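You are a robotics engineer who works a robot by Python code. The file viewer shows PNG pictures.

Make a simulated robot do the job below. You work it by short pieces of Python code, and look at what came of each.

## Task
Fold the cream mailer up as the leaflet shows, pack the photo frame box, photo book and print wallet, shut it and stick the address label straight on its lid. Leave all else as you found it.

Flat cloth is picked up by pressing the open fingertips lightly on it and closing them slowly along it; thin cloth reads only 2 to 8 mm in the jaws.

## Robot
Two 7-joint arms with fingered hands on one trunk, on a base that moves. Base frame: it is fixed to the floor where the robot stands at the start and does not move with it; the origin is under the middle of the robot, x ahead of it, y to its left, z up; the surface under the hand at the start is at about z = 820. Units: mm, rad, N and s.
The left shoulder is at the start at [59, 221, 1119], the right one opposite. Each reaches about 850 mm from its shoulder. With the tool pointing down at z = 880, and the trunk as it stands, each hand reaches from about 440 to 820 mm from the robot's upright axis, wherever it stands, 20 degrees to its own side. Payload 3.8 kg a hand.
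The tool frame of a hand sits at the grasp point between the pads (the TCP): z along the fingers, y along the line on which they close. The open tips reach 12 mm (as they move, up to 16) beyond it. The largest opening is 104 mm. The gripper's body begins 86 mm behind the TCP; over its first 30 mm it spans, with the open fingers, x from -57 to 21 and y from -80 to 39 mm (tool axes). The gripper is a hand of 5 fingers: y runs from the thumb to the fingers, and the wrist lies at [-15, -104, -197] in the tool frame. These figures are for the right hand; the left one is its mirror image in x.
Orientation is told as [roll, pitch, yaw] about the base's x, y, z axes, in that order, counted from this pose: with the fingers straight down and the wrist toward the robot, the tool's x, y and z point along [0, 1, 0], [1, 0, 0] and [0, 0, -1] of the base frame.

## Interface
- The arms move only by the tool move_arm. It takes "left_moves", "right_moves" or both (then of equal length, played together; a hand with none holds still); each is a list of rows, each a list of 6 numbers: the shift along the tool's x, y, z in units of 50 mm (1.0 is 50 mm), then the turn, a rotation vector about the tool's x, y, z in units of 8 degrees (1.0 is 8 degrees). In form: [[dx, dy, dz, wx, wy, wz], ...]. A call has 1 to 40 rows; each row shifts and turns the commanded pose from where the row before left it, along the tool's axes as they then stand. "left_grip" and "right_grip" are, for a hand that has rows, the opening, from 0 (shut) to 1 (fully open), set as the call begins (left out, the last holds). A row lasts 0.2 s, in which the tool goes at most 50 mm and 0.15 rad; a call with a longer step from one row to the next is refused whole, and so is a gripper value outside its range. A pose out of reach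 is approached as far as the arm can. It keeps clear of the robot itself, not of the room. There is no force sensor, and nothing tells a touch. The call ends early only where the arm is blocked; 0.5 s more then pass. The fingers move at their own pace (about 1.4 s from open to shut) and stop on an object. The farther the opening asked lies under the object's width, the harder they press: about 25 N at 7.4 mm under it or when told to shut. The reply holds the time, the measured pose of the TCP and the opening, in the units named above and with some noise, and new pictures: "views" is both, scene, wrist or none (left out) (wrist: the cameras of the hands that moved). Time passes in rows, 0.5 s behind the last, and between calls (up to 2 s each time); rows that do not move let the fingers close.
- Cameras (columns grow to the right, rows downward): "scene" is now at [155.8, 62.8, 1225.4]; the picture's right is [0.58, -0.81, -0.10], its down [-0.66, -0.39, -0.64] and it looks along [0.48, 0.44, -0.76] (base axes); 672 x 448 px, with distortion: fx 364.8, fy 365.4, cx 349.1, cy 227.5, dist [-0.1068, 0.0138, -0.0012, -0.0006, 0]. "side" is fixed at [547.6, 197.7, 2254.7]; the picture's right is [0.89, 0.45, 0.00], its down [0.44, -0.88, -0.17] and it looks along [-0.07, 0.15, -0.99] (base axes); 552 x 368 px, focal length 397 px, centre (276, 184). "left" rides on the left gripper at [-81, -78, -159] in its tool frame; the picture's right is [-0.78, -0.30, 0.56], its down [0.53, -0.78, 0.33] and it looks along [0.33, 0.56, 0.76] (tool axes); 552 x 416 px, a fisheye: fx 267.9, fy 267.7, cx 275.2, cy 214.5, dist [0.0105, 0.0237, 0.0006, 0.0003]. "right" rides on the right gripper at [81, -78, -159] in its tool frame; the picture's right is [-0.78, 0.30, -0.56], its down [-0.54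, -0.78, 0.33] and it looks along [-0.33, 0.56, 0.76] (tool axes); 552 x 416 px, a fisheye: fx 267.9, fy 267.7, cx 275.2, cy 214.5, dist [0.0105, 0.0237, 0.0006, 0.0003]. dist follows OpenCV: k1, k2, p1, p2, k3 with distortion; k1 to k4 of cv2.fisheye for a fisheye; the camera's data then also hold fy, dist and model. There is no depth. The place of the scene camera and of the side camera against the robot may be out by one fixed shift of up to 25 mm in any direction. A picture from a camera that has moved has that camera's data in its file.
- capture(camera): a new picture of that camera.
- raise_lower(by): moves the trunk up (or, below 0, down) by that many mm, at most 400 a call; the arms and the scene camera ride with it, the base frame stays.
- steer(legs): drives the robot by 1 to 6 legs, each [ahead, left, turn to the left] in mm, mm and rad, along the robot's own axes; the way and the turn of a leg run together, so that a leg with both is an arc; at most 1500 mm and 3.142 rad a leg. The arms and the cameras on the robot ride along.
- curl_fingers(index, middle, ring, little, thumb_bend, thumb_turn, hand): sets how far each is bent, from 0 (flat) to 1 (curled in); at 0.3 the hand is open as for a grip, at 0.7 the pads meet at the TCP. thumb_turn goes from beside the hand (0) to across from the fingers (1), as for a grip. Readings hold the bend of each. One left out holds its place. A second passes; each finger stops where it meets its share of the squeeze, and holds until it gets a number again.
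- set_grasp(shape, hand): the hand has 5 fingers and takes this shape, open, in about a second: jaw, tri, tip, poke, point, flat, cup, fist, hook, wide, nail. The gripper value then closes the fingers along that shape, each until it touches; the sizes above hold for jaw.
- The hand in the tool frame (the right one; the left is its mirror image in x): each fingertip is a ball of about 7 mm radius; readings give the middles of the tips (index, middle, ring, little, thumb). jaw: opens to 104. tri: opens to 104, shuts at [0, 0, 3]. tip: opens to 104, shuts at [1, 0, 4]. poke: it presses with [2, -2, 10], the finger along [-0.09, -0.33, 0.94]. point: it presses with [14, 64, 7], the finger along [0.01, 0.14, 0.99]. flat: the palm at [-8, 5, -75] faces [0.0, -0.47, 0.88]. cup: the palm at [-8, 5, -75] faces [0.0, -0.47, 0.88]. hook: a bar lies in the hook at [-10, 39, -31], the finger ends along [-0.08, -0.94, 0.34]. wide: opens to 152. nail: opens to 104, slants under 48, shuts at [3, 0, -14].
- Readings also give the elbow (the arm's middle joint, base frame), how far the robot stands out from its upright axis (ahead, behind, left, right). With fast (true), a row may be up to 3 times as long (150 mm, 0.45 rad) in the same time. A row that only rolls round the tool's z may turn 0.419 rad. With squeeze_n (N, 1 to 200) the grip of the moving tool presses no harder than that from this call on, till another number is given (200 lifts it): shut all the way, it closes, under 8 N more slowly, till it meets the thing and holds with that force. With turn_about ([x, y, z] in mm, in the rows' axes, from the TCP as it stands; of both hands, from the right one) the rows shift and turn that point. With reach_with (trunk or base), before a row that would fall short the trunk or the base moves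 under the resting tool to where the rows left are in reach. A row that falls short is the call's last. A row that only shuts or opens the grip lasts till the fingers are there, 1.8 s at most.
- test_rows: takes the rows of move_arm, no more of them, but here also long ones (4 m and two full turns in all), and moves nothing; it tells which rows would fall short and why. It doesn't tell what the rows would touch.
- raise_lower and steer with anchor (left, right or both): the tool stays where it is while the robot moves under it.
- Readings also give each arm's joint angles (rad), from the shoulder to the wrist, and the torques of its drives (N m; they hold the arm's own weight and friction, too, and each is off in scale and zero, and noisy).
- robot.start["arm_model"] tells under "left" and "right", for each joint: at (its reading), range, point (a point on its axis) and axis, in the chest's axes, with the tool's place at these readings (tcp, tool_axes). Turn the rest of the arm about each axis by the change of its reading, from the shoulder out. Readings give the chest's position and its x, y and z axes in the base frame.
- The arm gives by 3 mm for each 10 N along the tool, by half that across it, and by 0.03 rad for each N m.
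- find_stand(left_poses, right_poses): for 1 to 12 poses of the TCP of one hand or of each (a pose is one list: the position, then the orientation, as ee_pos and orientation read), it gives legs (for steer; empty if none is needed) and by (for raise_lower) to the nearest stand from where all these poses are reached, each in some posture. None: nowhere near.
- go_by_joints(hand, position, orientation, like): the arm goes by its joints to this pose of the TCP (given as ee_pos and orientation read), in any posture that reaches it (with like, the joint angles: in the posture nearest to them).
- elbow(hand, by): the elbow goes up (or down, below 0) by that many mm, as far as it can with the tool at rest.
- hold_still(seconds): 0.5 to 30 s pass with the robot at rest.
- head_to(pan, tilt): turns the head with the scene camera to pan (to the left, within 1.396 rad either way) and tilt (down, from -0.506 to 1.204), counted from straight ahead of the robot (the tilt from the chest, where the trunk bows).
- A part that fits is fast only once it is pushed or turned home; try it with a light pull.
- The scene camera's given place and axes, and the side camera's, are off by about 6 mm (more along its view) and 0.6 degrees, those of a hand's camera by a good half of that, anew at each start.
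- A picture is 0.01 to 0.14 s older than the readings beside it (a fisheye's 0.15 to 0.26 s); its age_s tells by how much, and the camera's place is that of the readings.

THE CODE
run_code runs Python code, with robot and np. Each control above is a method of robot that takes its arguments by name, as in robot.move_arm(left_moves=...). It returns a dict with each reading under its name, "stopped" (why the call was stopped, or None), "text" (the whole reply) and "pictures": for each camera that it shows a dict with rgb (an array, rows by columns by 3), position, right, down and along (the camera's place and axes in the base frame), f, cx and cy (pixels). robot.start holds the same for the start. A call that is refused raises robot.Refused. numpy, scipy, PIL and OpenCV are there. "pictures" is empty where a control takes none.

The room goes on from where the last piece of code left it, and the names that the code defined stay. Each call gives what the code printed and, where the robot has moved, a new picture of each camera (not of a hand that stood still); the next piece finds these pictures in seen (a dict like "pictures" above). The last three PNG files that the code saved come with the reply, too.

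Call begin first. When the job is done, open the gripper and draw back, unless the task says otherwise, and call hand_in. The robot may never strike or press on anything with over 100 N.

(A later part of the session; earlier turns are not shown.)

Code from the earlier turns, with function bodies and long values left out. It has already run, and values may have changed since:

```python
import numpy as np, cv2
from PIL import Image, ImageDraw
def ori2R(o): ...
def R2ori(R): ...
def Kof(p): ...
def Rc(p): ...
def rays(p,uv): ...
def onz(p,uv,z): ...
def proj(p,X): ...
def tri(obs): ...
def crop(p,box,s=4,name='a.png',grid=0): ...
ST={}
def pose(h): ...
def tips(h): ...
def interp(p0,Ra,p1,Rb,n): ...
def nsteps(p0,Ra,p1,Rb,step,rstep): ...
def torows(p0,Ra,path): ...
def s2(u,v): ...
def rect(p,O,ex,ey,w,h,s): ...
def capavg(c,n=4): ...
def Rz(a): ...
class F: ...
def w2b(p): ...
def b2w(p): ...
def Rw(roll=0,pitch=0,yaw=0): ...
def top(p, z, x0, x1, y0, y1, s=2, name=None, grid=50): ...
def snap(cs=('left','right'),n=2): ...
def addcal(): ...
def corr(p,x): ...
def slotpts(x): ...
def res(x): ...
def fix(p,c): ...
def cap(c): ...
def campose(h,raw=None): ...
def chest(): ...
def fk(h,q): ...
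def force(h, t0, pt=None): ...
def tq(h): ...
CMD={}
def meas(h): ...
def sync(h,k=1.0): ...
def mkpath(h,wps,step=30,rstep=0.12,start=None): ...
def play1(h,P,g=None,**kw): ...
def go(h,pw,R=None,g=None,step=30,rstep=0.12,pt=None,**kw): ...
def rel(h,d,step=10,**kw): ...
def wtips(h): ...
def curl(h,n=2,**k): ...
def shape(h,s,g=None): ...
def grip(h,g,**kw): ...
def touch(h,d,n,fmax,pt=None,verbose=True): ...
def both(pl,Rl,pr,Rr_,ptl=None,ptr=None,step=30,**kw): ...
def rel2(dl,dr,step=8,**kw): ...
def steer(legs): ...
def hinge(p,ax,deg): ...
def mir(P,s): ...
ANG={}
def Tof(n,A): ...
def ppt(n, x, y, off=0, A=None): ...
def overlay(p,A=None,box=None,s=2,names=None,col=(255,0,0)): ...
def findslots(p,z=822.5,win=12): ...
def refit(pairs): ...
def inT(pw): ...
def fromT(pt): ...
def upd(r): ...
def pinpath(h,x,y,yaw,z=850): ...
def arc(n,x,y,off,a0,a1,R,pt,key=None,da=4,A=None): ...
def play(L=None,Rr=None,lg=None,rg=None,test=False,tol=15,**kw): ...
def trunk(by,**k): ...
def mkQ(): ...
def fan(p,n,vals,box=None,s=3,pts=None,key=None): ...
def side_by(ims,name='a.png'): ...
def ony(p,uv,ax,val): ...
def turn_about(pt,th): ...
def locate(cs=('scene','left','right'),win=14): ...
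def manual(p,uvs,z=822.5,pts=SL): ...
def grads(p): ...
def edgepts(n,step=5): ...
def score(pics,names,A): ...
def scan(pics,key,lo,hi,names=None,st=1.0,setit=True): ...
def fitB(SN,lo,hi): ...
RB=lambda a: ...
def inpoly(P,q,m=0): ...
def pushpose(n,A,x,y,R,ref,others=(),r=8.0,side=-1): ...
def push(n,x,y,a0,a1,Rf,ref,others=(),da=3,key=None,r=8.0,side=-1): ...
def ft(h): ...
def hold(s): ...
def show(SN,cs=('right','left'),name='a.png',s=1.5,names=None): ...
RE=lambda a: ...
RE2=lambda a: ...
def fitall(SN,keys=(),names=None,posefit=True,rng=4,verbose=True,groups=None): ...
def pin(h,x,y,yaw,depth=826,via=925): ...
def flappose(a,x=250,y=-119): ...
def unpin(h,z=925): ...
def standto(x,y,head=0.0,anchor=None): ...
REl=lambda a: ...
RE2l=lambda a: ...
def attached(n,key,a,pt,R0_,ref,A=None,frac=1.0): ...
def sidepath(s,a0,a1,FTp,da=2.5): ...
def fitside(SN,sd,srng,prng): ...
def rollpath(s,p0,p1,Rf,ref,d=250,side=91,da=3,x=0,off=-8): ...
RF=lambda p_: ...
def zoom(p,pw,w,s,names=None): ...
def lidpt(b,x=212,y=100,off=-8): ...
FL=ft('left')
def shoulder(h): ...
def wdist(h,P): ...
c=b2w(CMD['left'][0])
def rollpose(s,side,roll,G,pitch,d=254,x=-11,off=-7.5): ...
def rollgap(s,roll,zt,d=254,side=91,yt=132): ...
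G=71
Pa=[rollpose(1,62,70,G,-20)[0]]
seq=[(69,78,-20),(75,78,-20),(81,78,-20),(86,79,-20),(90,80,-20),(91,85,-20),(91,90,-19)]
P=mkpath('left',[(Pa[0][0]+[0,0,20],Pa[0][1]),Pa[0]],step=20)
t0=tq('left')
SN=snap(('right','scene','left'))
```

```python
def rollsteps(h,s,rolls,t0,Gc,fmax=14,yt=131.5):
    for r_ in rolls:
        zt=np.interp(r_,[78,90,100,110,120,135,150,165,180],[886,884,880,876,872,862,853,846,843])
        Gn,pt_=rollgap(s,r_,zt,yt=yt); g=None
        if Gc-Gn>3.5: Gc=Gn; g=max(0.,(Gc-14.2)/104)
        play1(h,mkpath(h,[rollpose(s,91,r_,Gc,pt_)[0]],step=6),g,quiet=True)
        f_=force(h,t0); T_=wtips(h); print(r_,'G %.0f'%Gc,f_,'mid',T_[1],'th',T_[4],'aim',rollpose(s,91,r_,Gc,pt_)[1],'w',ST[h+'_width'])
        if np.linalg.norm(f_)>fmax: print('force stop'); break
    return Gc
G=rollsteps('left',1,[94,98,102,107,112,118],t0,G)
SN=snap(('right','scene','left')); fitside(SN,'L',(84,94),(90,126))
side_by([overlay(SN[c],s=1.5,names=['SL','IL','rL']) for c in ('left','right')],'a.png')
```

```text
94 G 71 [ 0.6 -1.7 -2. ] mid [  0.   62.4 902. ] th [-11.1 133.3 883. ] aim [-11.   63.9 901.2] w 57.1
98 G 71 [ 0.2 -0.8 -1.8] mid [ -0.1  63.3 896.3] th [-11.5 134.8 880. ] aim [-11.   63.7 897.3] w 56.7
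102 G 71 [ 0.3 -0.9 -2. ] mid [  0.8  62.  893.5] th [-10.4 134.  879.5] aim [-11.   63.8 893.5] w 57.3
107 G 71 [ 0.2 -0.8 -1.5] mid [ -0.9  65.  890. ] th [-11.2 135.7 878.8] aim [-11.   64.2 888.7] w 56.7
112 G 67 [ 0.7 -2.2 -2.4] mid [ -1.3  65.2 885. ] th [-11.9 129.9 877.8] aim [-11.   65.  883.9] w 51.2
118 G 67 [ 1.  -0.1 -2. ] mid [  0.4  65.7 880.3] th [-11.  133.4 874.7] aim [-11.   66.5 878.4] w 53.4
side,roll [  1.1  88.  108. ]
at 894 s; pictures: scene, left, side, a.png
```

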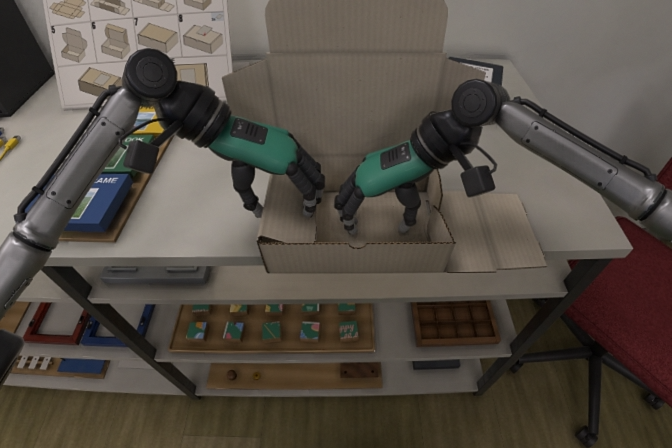

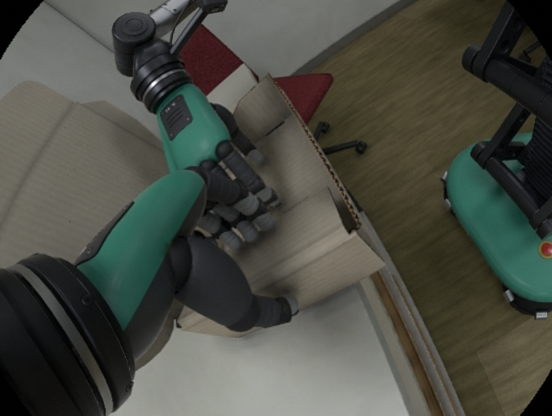

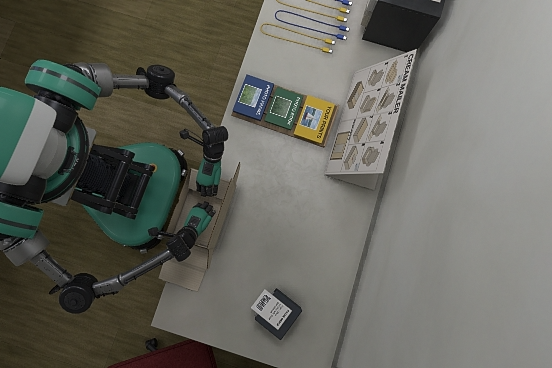

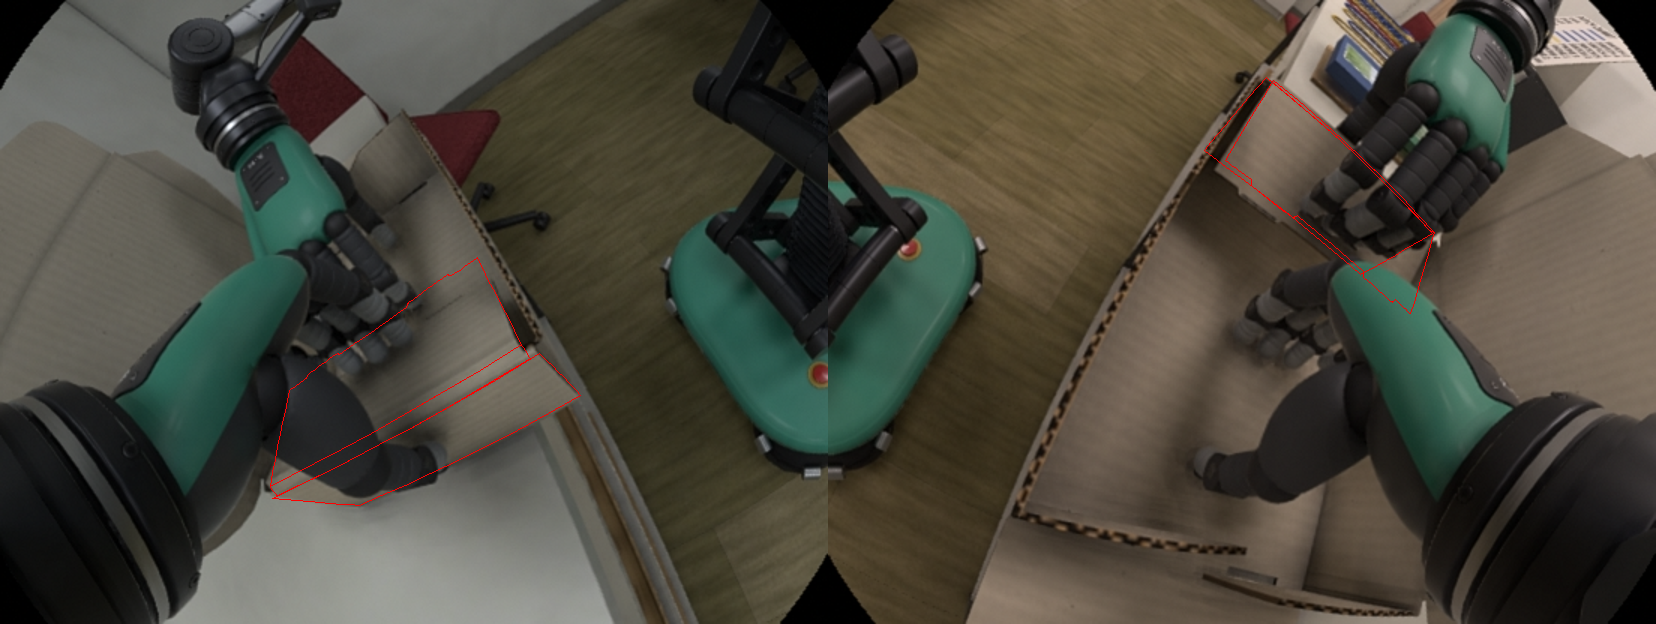

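```python
G=rollsteps('left',1,[126,134,142,150,157,164],t0,G)
SN=snap(('right','scene','left')); fitside(SN,'L',(84,94),(147,180))
side_by([overlay(SN[c],s=1.5,names=['SL','IL','rL']) for c in ('left','right')],'a.png')
zoom(SN['right'],[0,110,850],110,4).save('b.png')
```

```text
126 G 62 [ 0.5 -1.4 -1.3] mid [ -2.   68.7 872.3] th [-13.1 130.5 869.1] aim [-11.   69.4 871.3] w 48.3
134 G 58 [ 0.5 -3.5 -3.3] mid [ -2.1  74.8 866.4] th [-12.5 130.1 865.3] aim [-11.   73.2 864.7] w 42.5
142 G 54 [ 0.9 -4.7 -4.6] mid [ -2.2  79.1 861.2] th [-13.2 128.9 860.8] aim [-11.   77.8 858.7] w 38.6
150 G 48 [ 1.  -7.2 -4.5] mid [ -0.2  85.3 856.1] th [-11.5 129.5 857.3] aim [-11.   83.3 853.4] w 33.1
157 G 43 [ 1.8 -5.6 -4.9] mid [ -1.2  90.5 853.3] th [-13.  129.2 853.9] aim [-11.   88.5 849.5] w 29.6
164 G 37 [ 1.  -9.5 -5.5] mid [  0.7 100.7 850.3] th [-10.8 128.2 852.1] aim [-11.   94.2 846.2] w 23.4
side,roll [  0.8  90.  174. ]
at 899 s; pictures: scene, left, side, a.png, b.png
```

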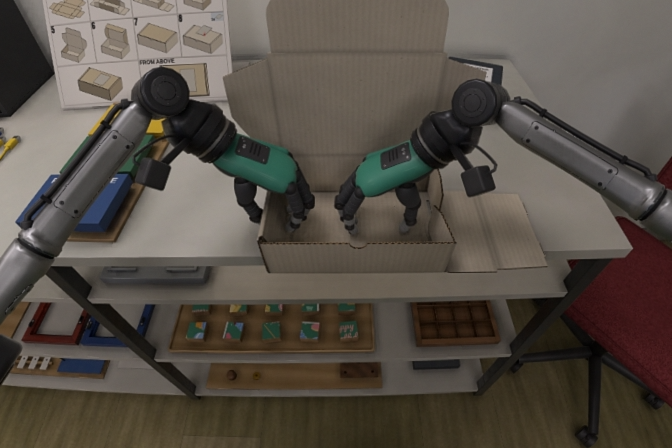

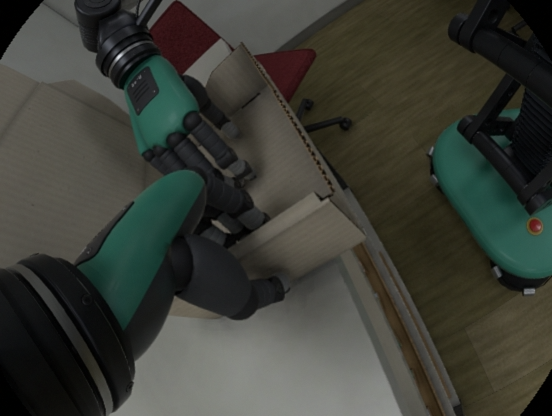

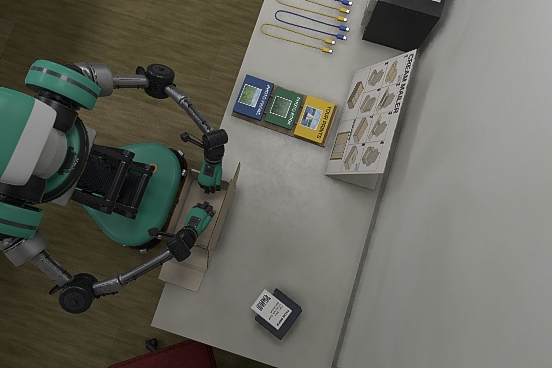

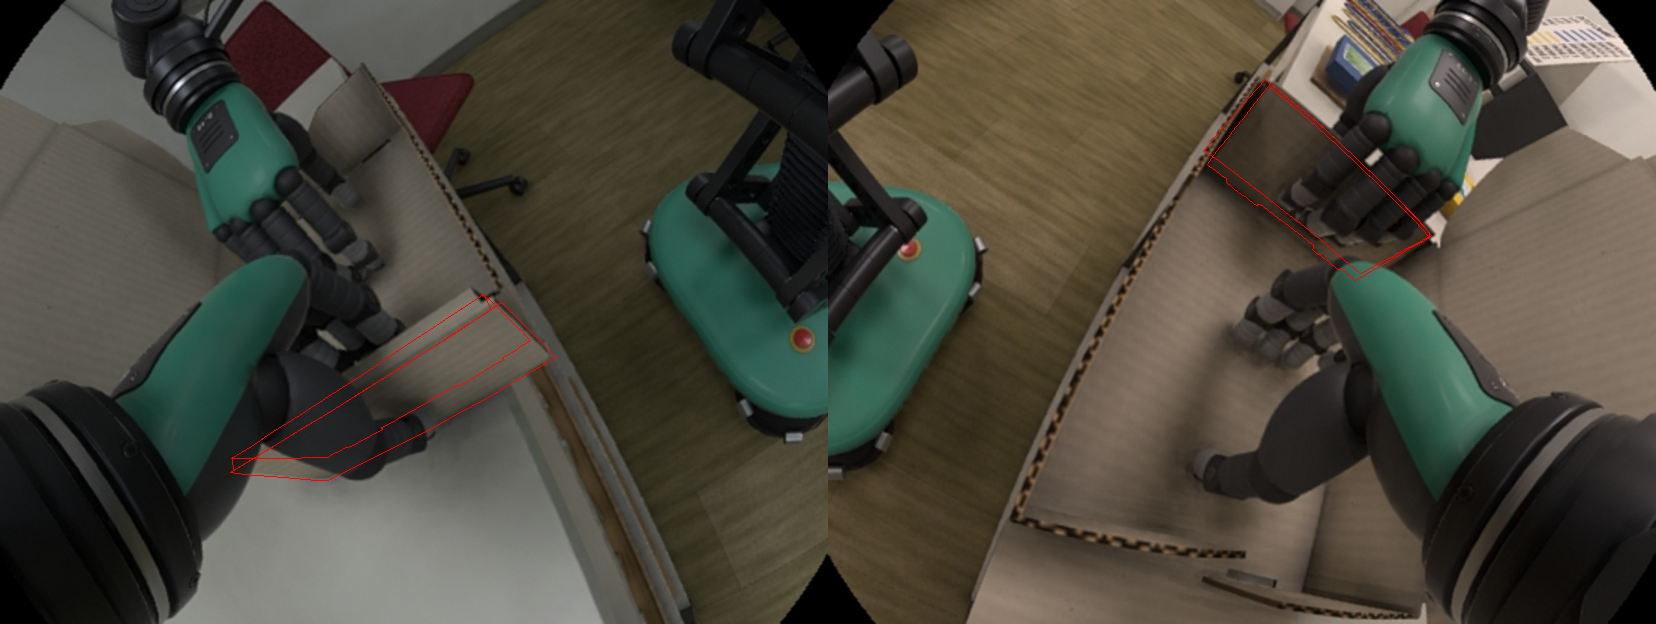

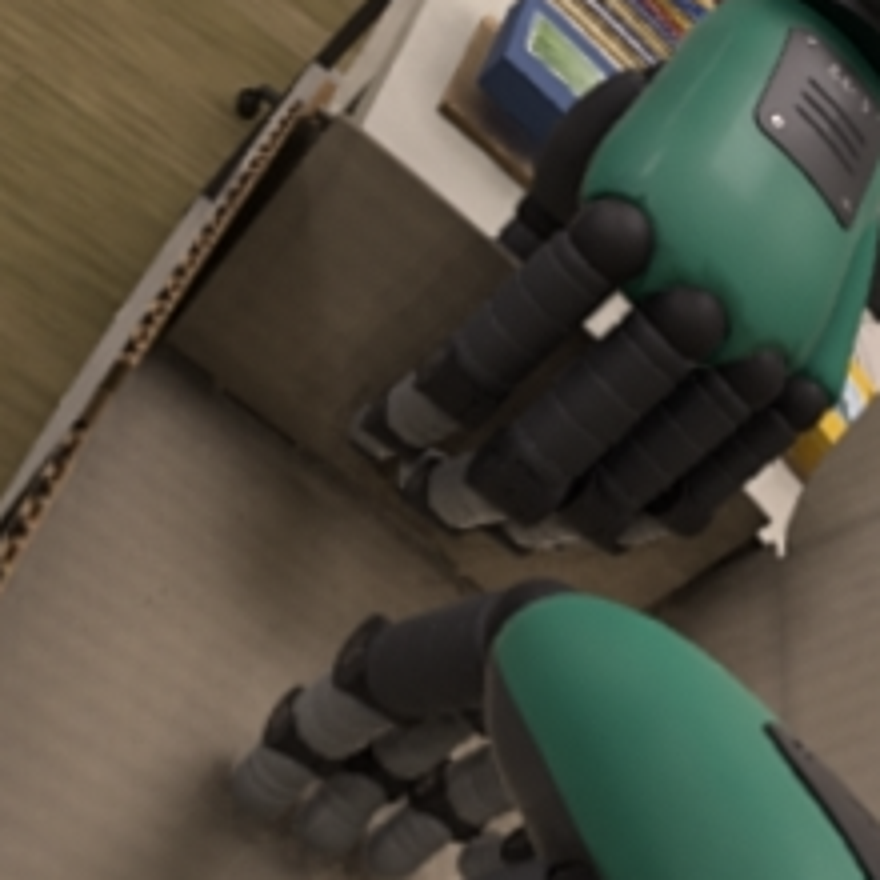

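```python
print(b2w(CMD['left'][0]))
for dy,g in((3.5,0.17),(2.5,0.11),(1.0,0.04)):
    rel('left',[0,dy,0],g=g,quiet=True,squeeze_n=18); hold(0.5); T_=wtips('left'); print(force('left',t0),T_[[0,1,2,4],1],ST['left_width'])
SN=snap(('right','scene','left'),n=3)
side_by([overlay(SN[c],s=1.5,names=['SL','IL','rL']) for c in ('left','right')],'a.png')
zoom(SN['right'],[0,110,850],110,4).save('b.png')
```

```text
[-11.  112.8 850.3]
[ 0.7 -3.1 -0.1] [103.9 103.  103.2 129.9] 17.2
[ 0.9 -2.9 -0.1] [110.  109.1 108.8 129.3] 12.9
[ 0.8 -0.8  0.2] [109.8 108.4 108.8 128.6] 9.2
at 904 s; pictures: scene, left, side, a.png, b.png
```

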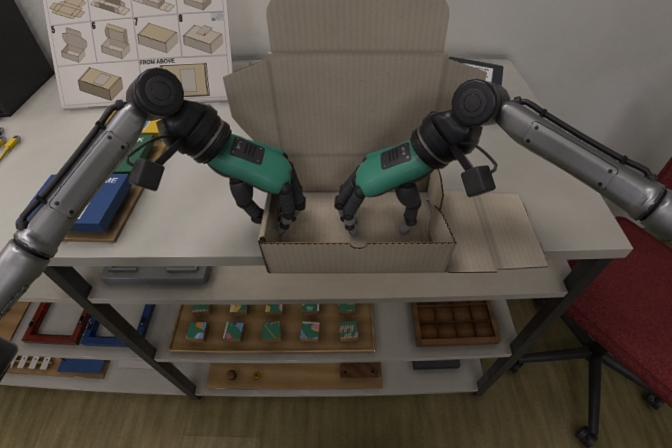

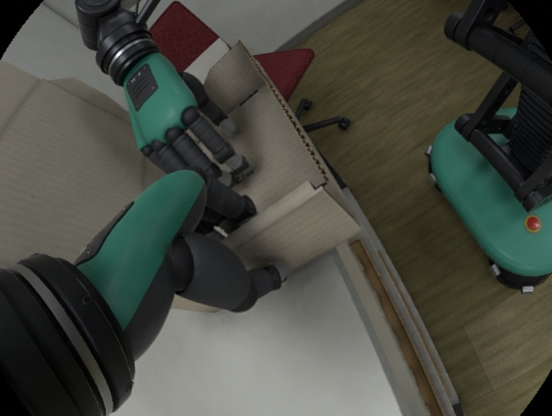

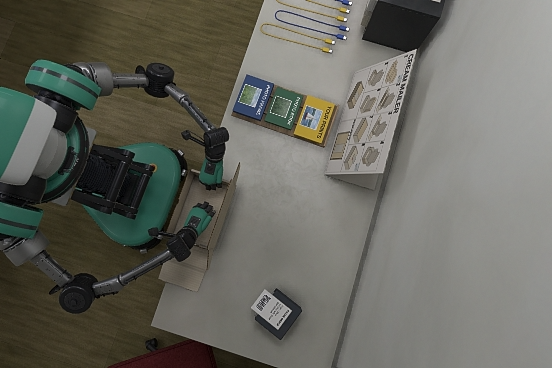

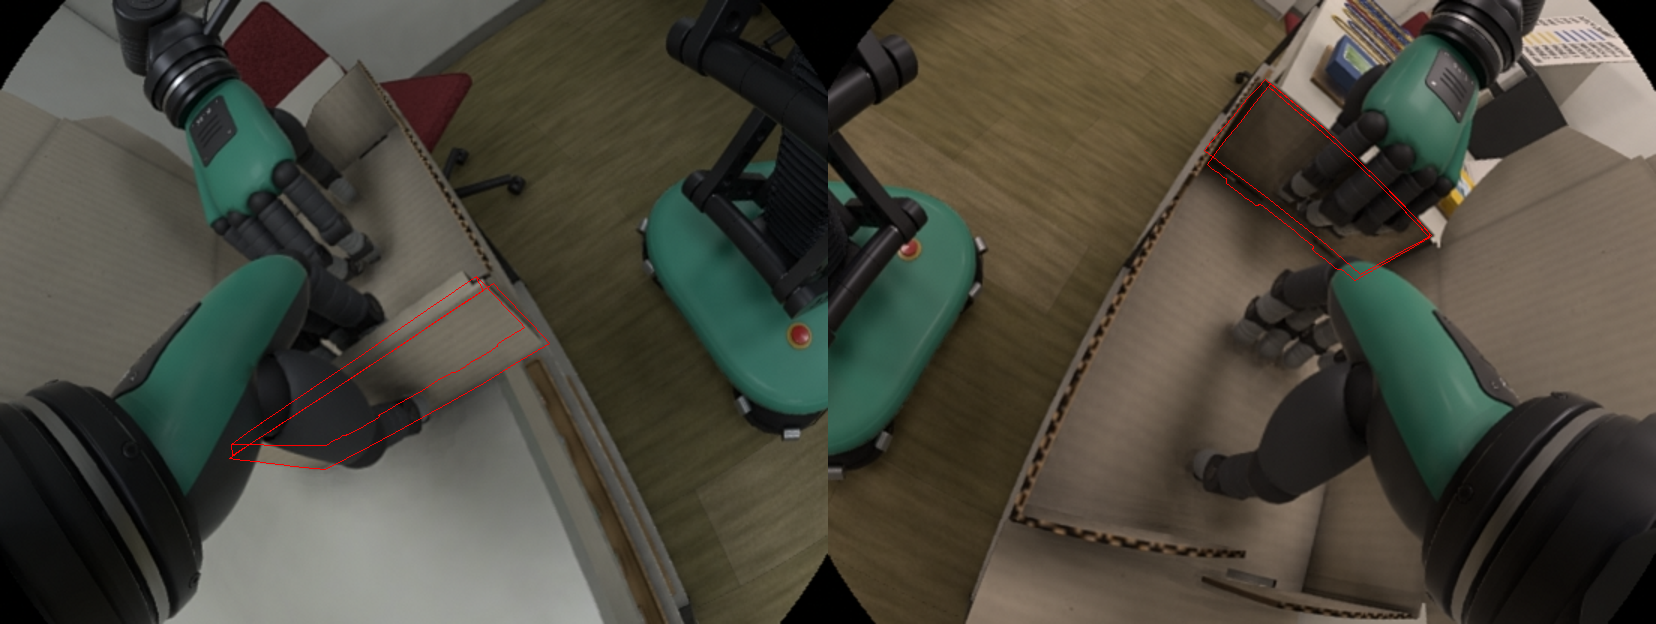

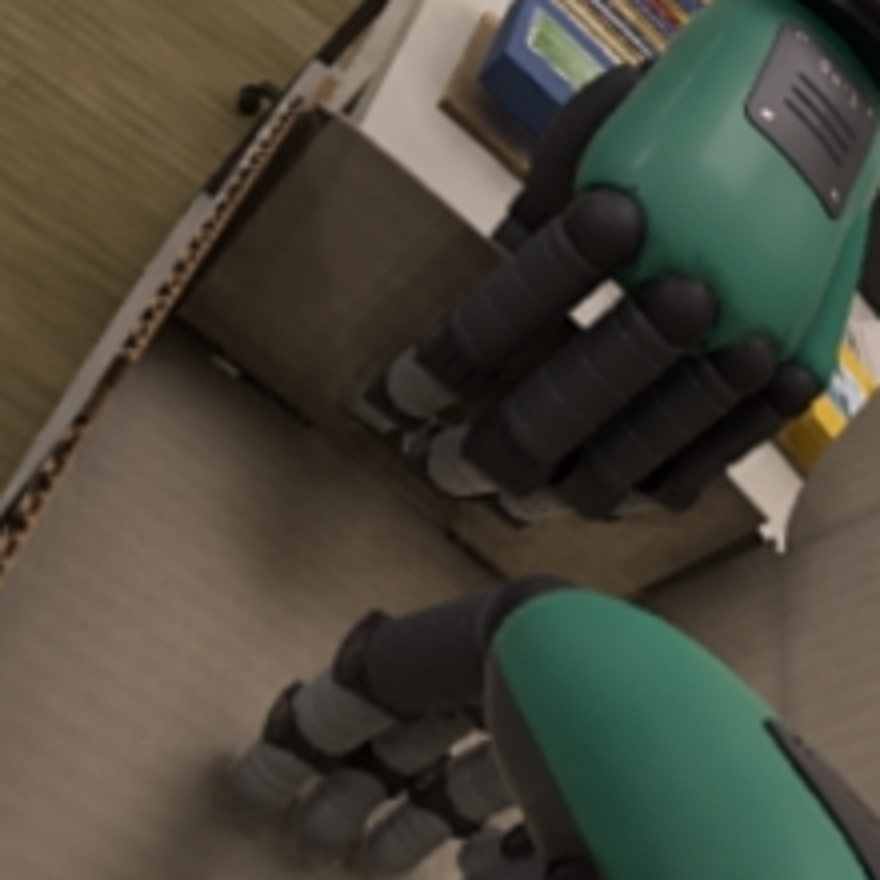

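```python
hold(10)
grip('left',0.35,squeeze_n=200); hold(2)
sync('left')
go('left',[-11,120,935],step=15,free=True)
hold(1)
SN=snap(('right','scene','left'),n=3)
ANG.update(SL=90,rL=90,IL=90)
fitall(SN,['F','B','lid','SL','eFR','eBR','dL','dR','T'],names=['base','F','B','lid','T','SL','IL','SR','IR','eFR','eBR','dL','dR'],rng=4)
side_by([overlay(SN[c],s=1.5) for c in ('left','right')],'a.png')
zoom(SN['right'],[0,110,850],110,4).save('b.png')
```

```text
left [-10.1 119.2 935.6] err [ 0.9 -0.8  0.6] rot 0.001 w 37.8 t 919.0
fit 0.93->1.08 d [-1.2 -0.8] 0.000 {'F': 85.0, 'B': 83.5, 'lid': 2.0, 'SL': 84.0, 'eFR': 99.5, 'eBR': 87.8, 'dL': -2.0, 'dR': -11.5, 'T': 6.0} T [-142.7  -50.7] -0.013
at 921 s; pictures: scene, left, side, a.png, b.png
```

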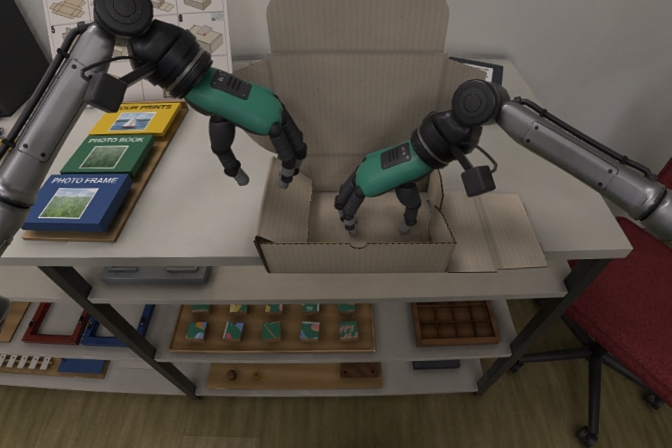

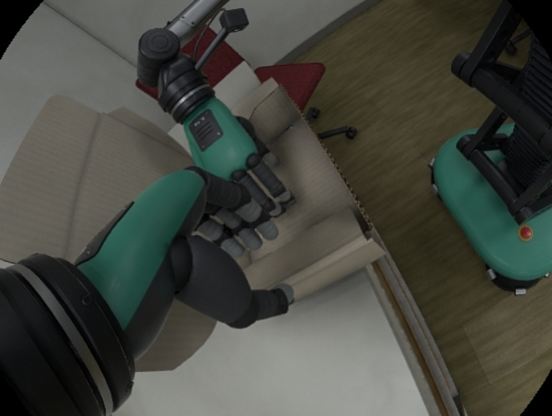

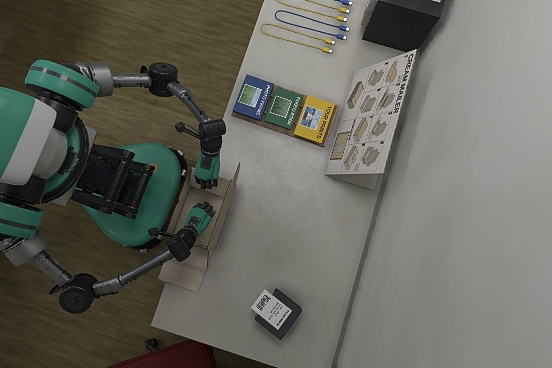

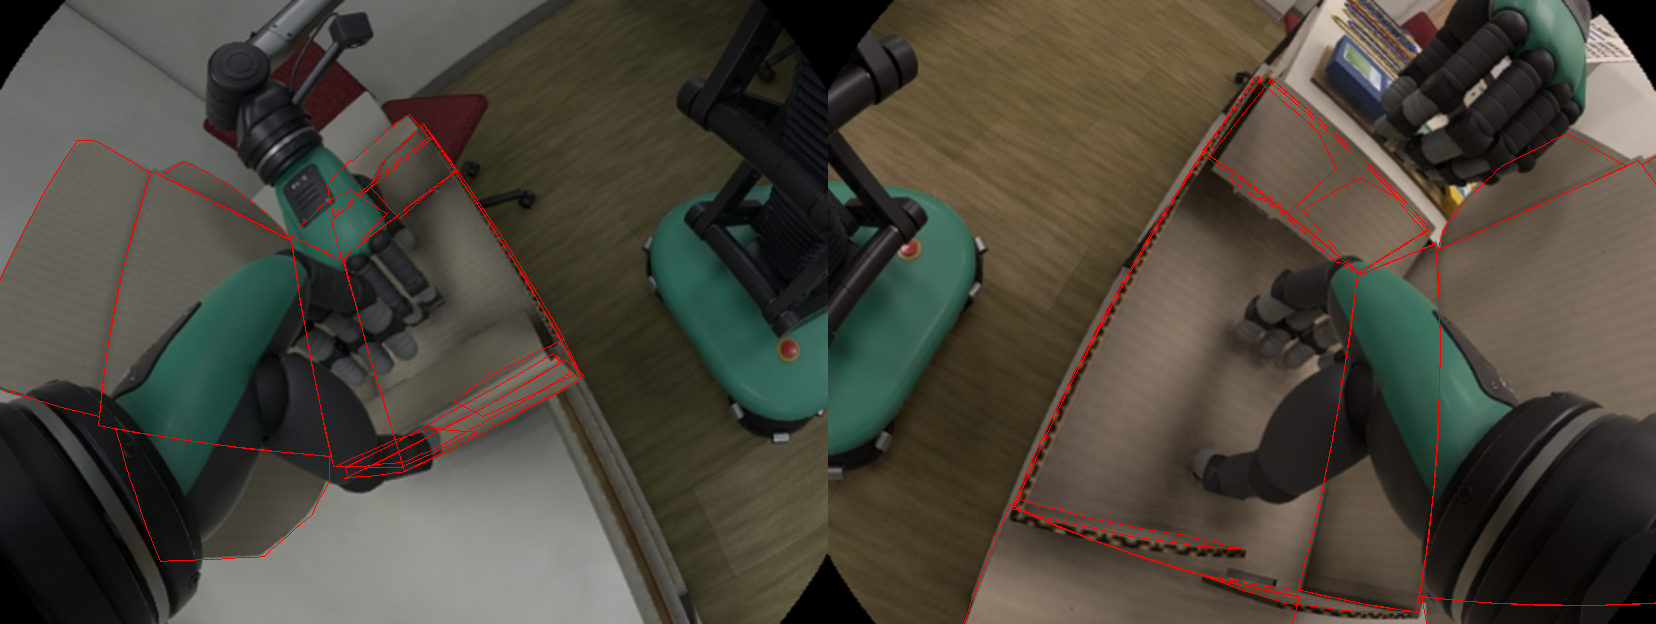

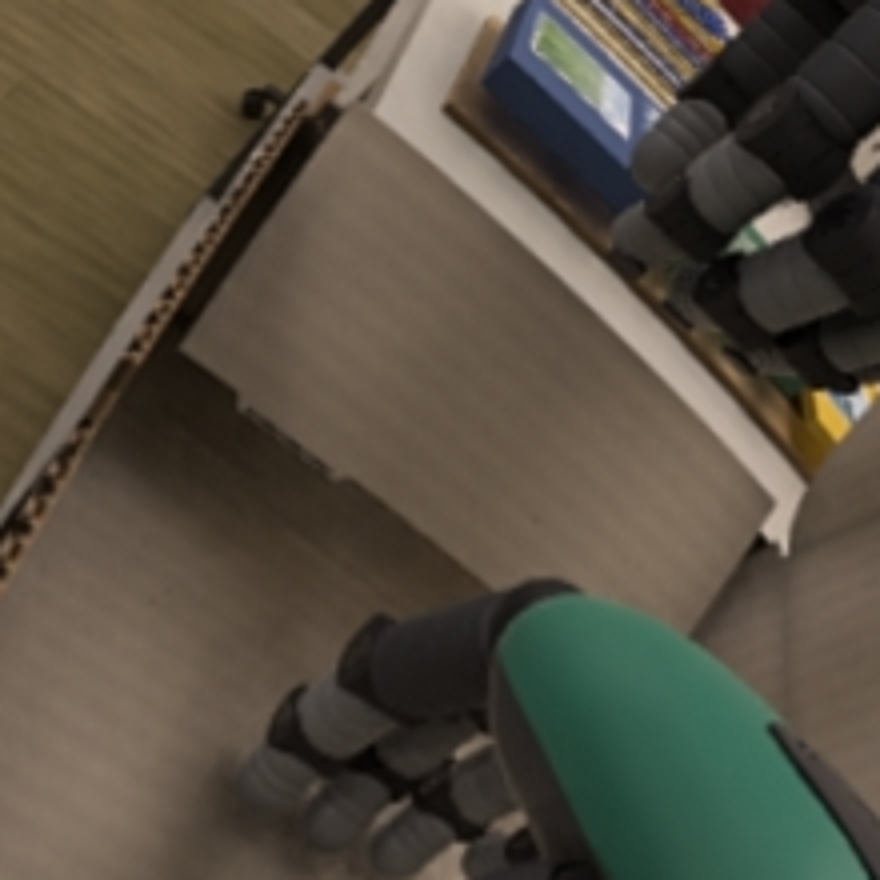

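```python
fitside(SN,'L',(78,92),(120,160))
grip('left',0.55); hold(1); G=71
p_,fp,tp=rollpose(1,91,112,G,-6)
play(L=mkpath('left',[(p_[0]+[0,0,45],p_[1]),(p_[0]+[0,0,5],p_[1],10)]),free=True); t0=tq('left')
G=rollsteps('left',1,[118,126,134,142,150,157,164],t0,G,yt=133.5)
SN1=snap(('right','left'),n=3)
for dy,g in((2.0,0.17),(2.5,0.11),(1.0,0.0)):
    rel('left',[0,dy,0],g=g,quiet=True,squeeze_n=25); hold(0.5); T_=wtips('left'); print(force('left',t0),T_[[0,1,2,4],1],ST['left_width'])
SN2=snap(('right','left'),n=3)
for i in range(5):
    rel('left',[0,0,-1.5],quiet=True); print(force('left',t0),b2w(pose('left')[0]),ST['left_width'])
SN3=snap(('right','left'),n=3)
side_by([zoom(S_['left'],[-60,120,885],45,6) for S_ in (SN1,SN2,SN3)],'a.png')
side_by([zoom(S_['right'],[-50,117,855],55,5) for S_ in (SN1,SN2,SN3)],'b.png')
```

```text
side,roll [  1.1  86.  123. ]
left [ -9.7  99.5 891.7] err [ 1.3 -1.2  2.5] rot 0.005 w 57.9 t 924.6
118 G 67 [-0.1 -1.  -1.2] mid [  0.2  67.8 879.3] th [-11.8 135.8 874.8] aim [-11.   66.5 878.4] w 51.2
126 G 67 [-0.8  1.   0.6] mid [ -0.4  71.1 870.8] th [-12.4 139.3 868.9] aim [-11.   69.4 871.3] w 52.7
134 G 60 [-0.  -0.4 -1.5] mid [  0.3  72.2 865.4] th [-10.4 132.5 865. ] aim [-11.   73.2 864.7] w 46.0
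142 G 56 [-0.  -1.8 -2. ] mid [  1.   79.5 860.1] th [-10.4 132.2 859.8] aim [-11.   77.8 858.7] w 39.5
150 G 50 [-0.3  0.2 -1.3] mid [  0.   84.9 853.9] th [-11.5 132.1 855.6] aim [-11.   83.3 853.4] w 32.5
157 G 45 [-0.5  0.6 -1.3] mid [  0.9  89.6 849.3] th [-10.3 131.2 850.7] aim [-11.   88.5 849.5] w 27.2
164 G 39 [-0.4  0.8 -0.6] mid [ -0.7  95.1 846.9] th [-10.8 130.7 848.4] aim [-11.   94.2 846.2] w 23.9
[-0.4 -1.2  0.1] [103.5 100.4 104.  129.6] 17.0
[ 0.2 -1.3  2. ] [108.6 107.4 108.2 129.9] 13.5
[ 1.3 -0.3  0.9] [109.5 108.5 109.5 128. ] 8.7
[ 0.7  0.3 -0.9] [-10.4 119.8 850.2] 8.8
[ 1.   0.1 -3. ] [-10.4 119.8 850. ] 8.7
[ 0.9 -0.1 -6.5] [-10.4 119.8 849.8] 8.7
[-0.7 -0.6 -8.9] [-10.6 119.8 849.6] 8.7
[  0.6  -0.8 -11. ] [-10.5 119.8 849.5] 8.8
at 937 s; pictures: scene, left, side, a.png, b.png
```

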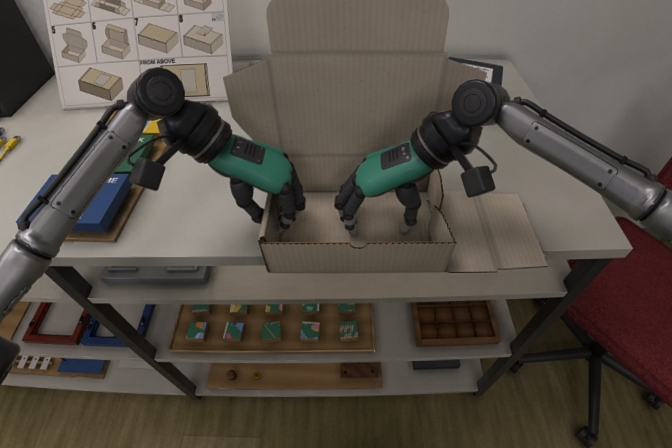

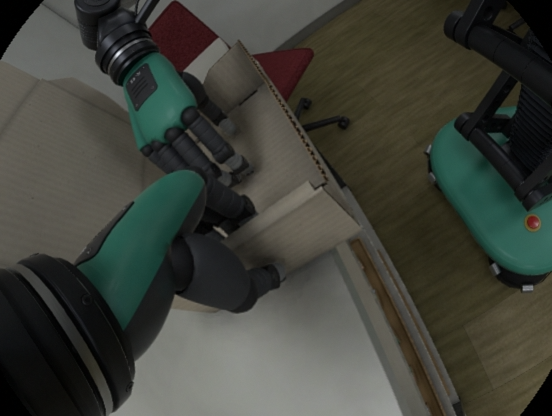

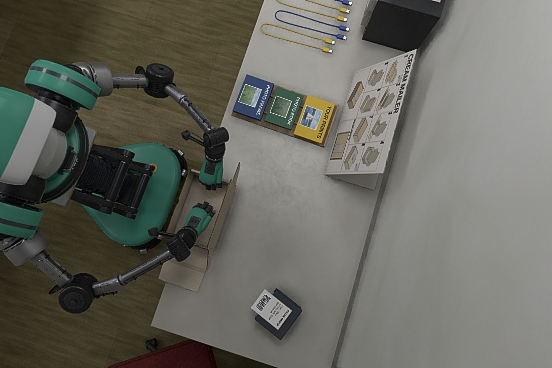

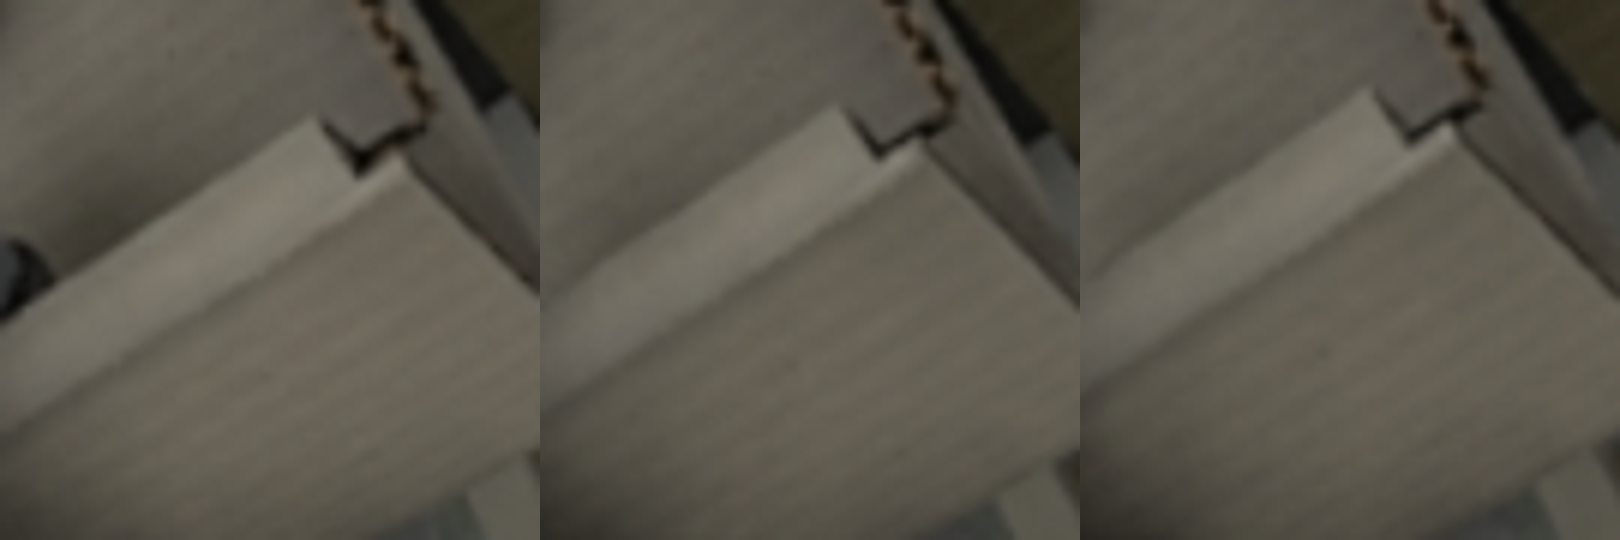

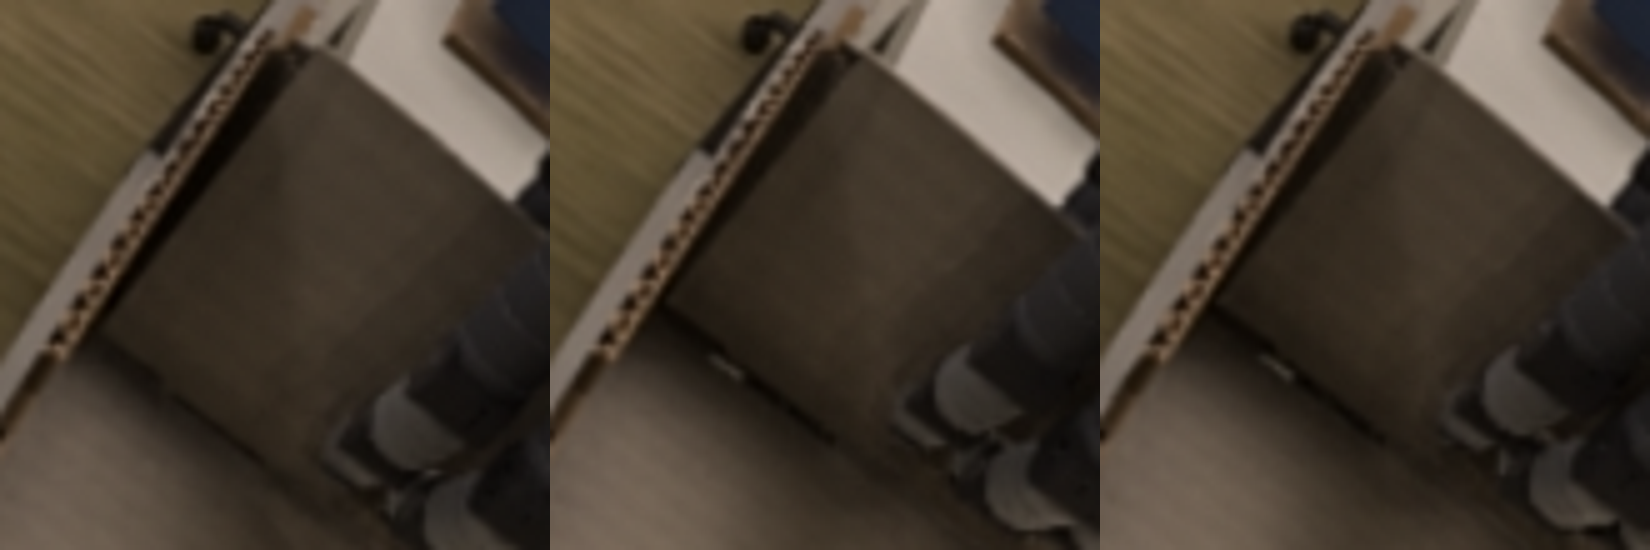

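```python
SN4=snap(('right','left'),n=12)
def planeview(p,y,x0,x1,z0,z1,s=8,gain=True):
    xs=np.arange(x0,x1,1/s); zs=np.arange(z1,z0,-1/s); X,Z=np.meshgrid(xs,zs)
    uv=proj(p,w2b(np.c_[X.ravel(),np.full(X.size,y),Z.ravel()])).reshape(X.shape+(2,)).astype(np.float32)
    im=cv2.remap(p['rgb'],uv[...,0],uv[...,1],cv2.INTER_CUBIC).astype(float)
    if gain: im=255*np.clip(im/np.percentile(im,75)/1.5,0,1)**0.8
    im=Image.fromarray(im.astype(np.uint8)); d=ImageDraw.Draw(im)
    for z in range(int(z0//5+1)*5,int(z1),5): d.line([(0,(z1-z)*s),(10,(z1-z)*s)],fill=(255,0,0)); d.text((12,(z1-z)*s-5),str(z),fill=(255,0,0))
    for x in range(int(x0//10+1)*10,int(x1),10): d.line([((x-x0)*s,0),((x-x0)*s,10)],fill=(255,0,0)); d.text(((x-x0)*s,12),str(x),fill=(255,0,0))
    return im
planeview(SN4['right'],115.5,-95,95,805,910,8).save('a.png')
print(b2w(SN4['right']['position']),b2w(SN4['left']['position']))
```

```text
[ -93.5 -111.6  999.7] [ -96.7  198.8 1010.7]
at 938 s; pictures: scene, side, a.png
```

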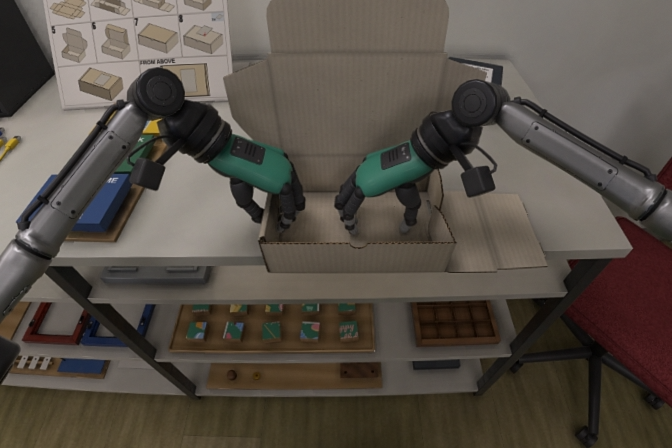

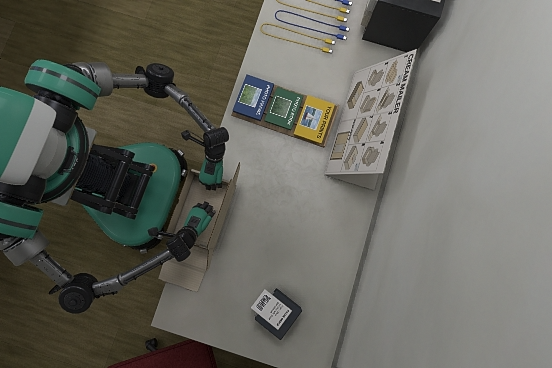

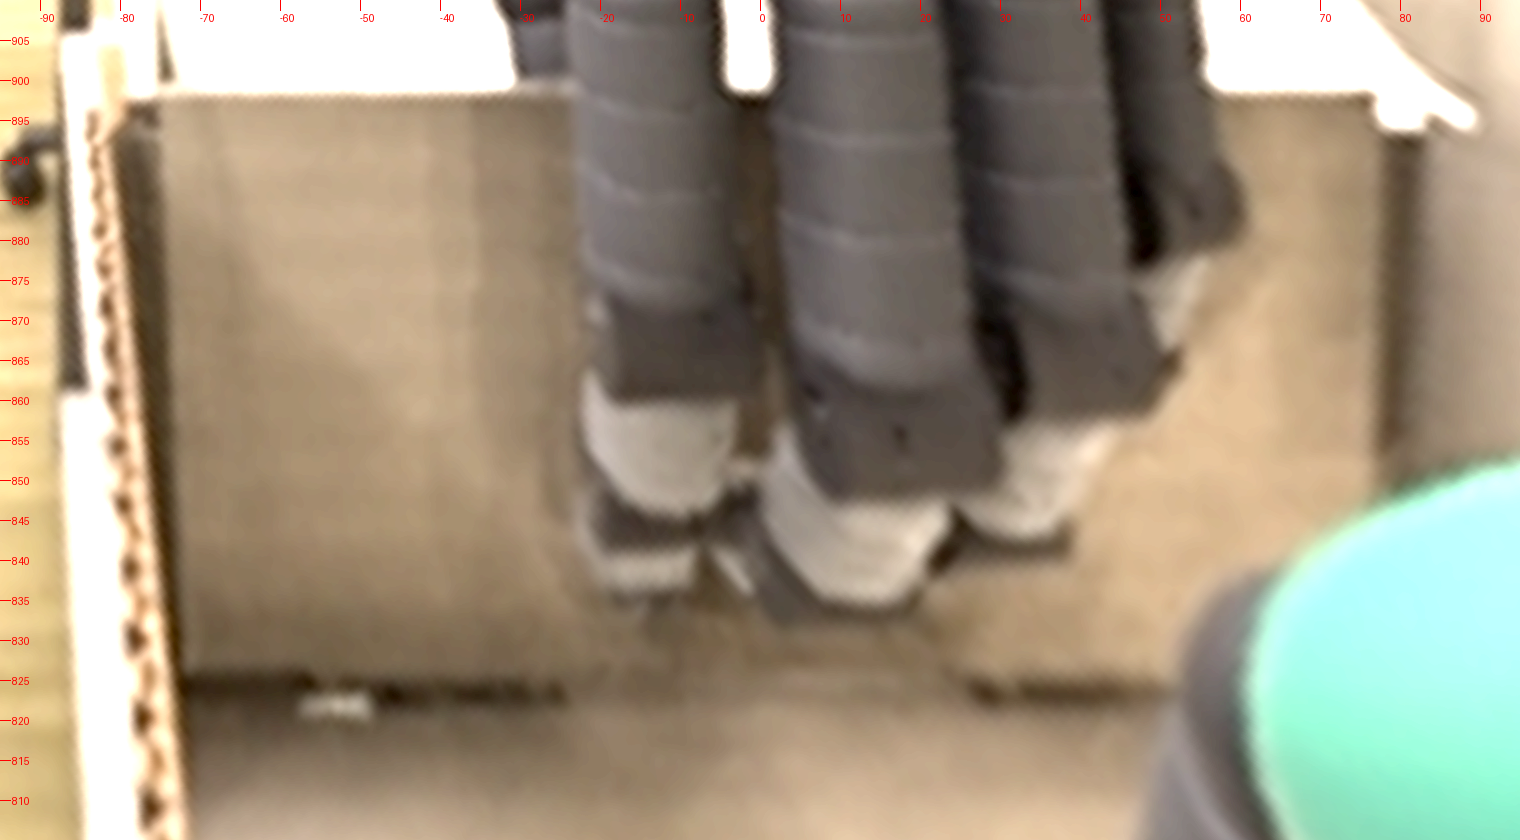

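```python
unpin('right',925)
go('right',[18,-120,930],Rw(0,0,86),g=0.35,step=25,free=True,quiet=True)
go('right',[18,-120,862],step=14,free=True)
SN=snap(('right','left'),n=3)
side_by([overlay(SN[c],s=1.5) for c in ('left','right')],'a.png')
print(wtips('right'))
```

```text
right [  18.9 -119.4  862.2] err [0.9 0.6 0.2] rot 0.001 w 35.9 t 943.7
[[  14.   -94.   858.6]
 [  31.2  -94.7  859. ]
 [  47.9  -94.9  861.6]
 [  63.6  -94.5  875.2]
 [  17.3 -145.   859.9]]
at 944 s; pictures: scene, right, side, a.png
```

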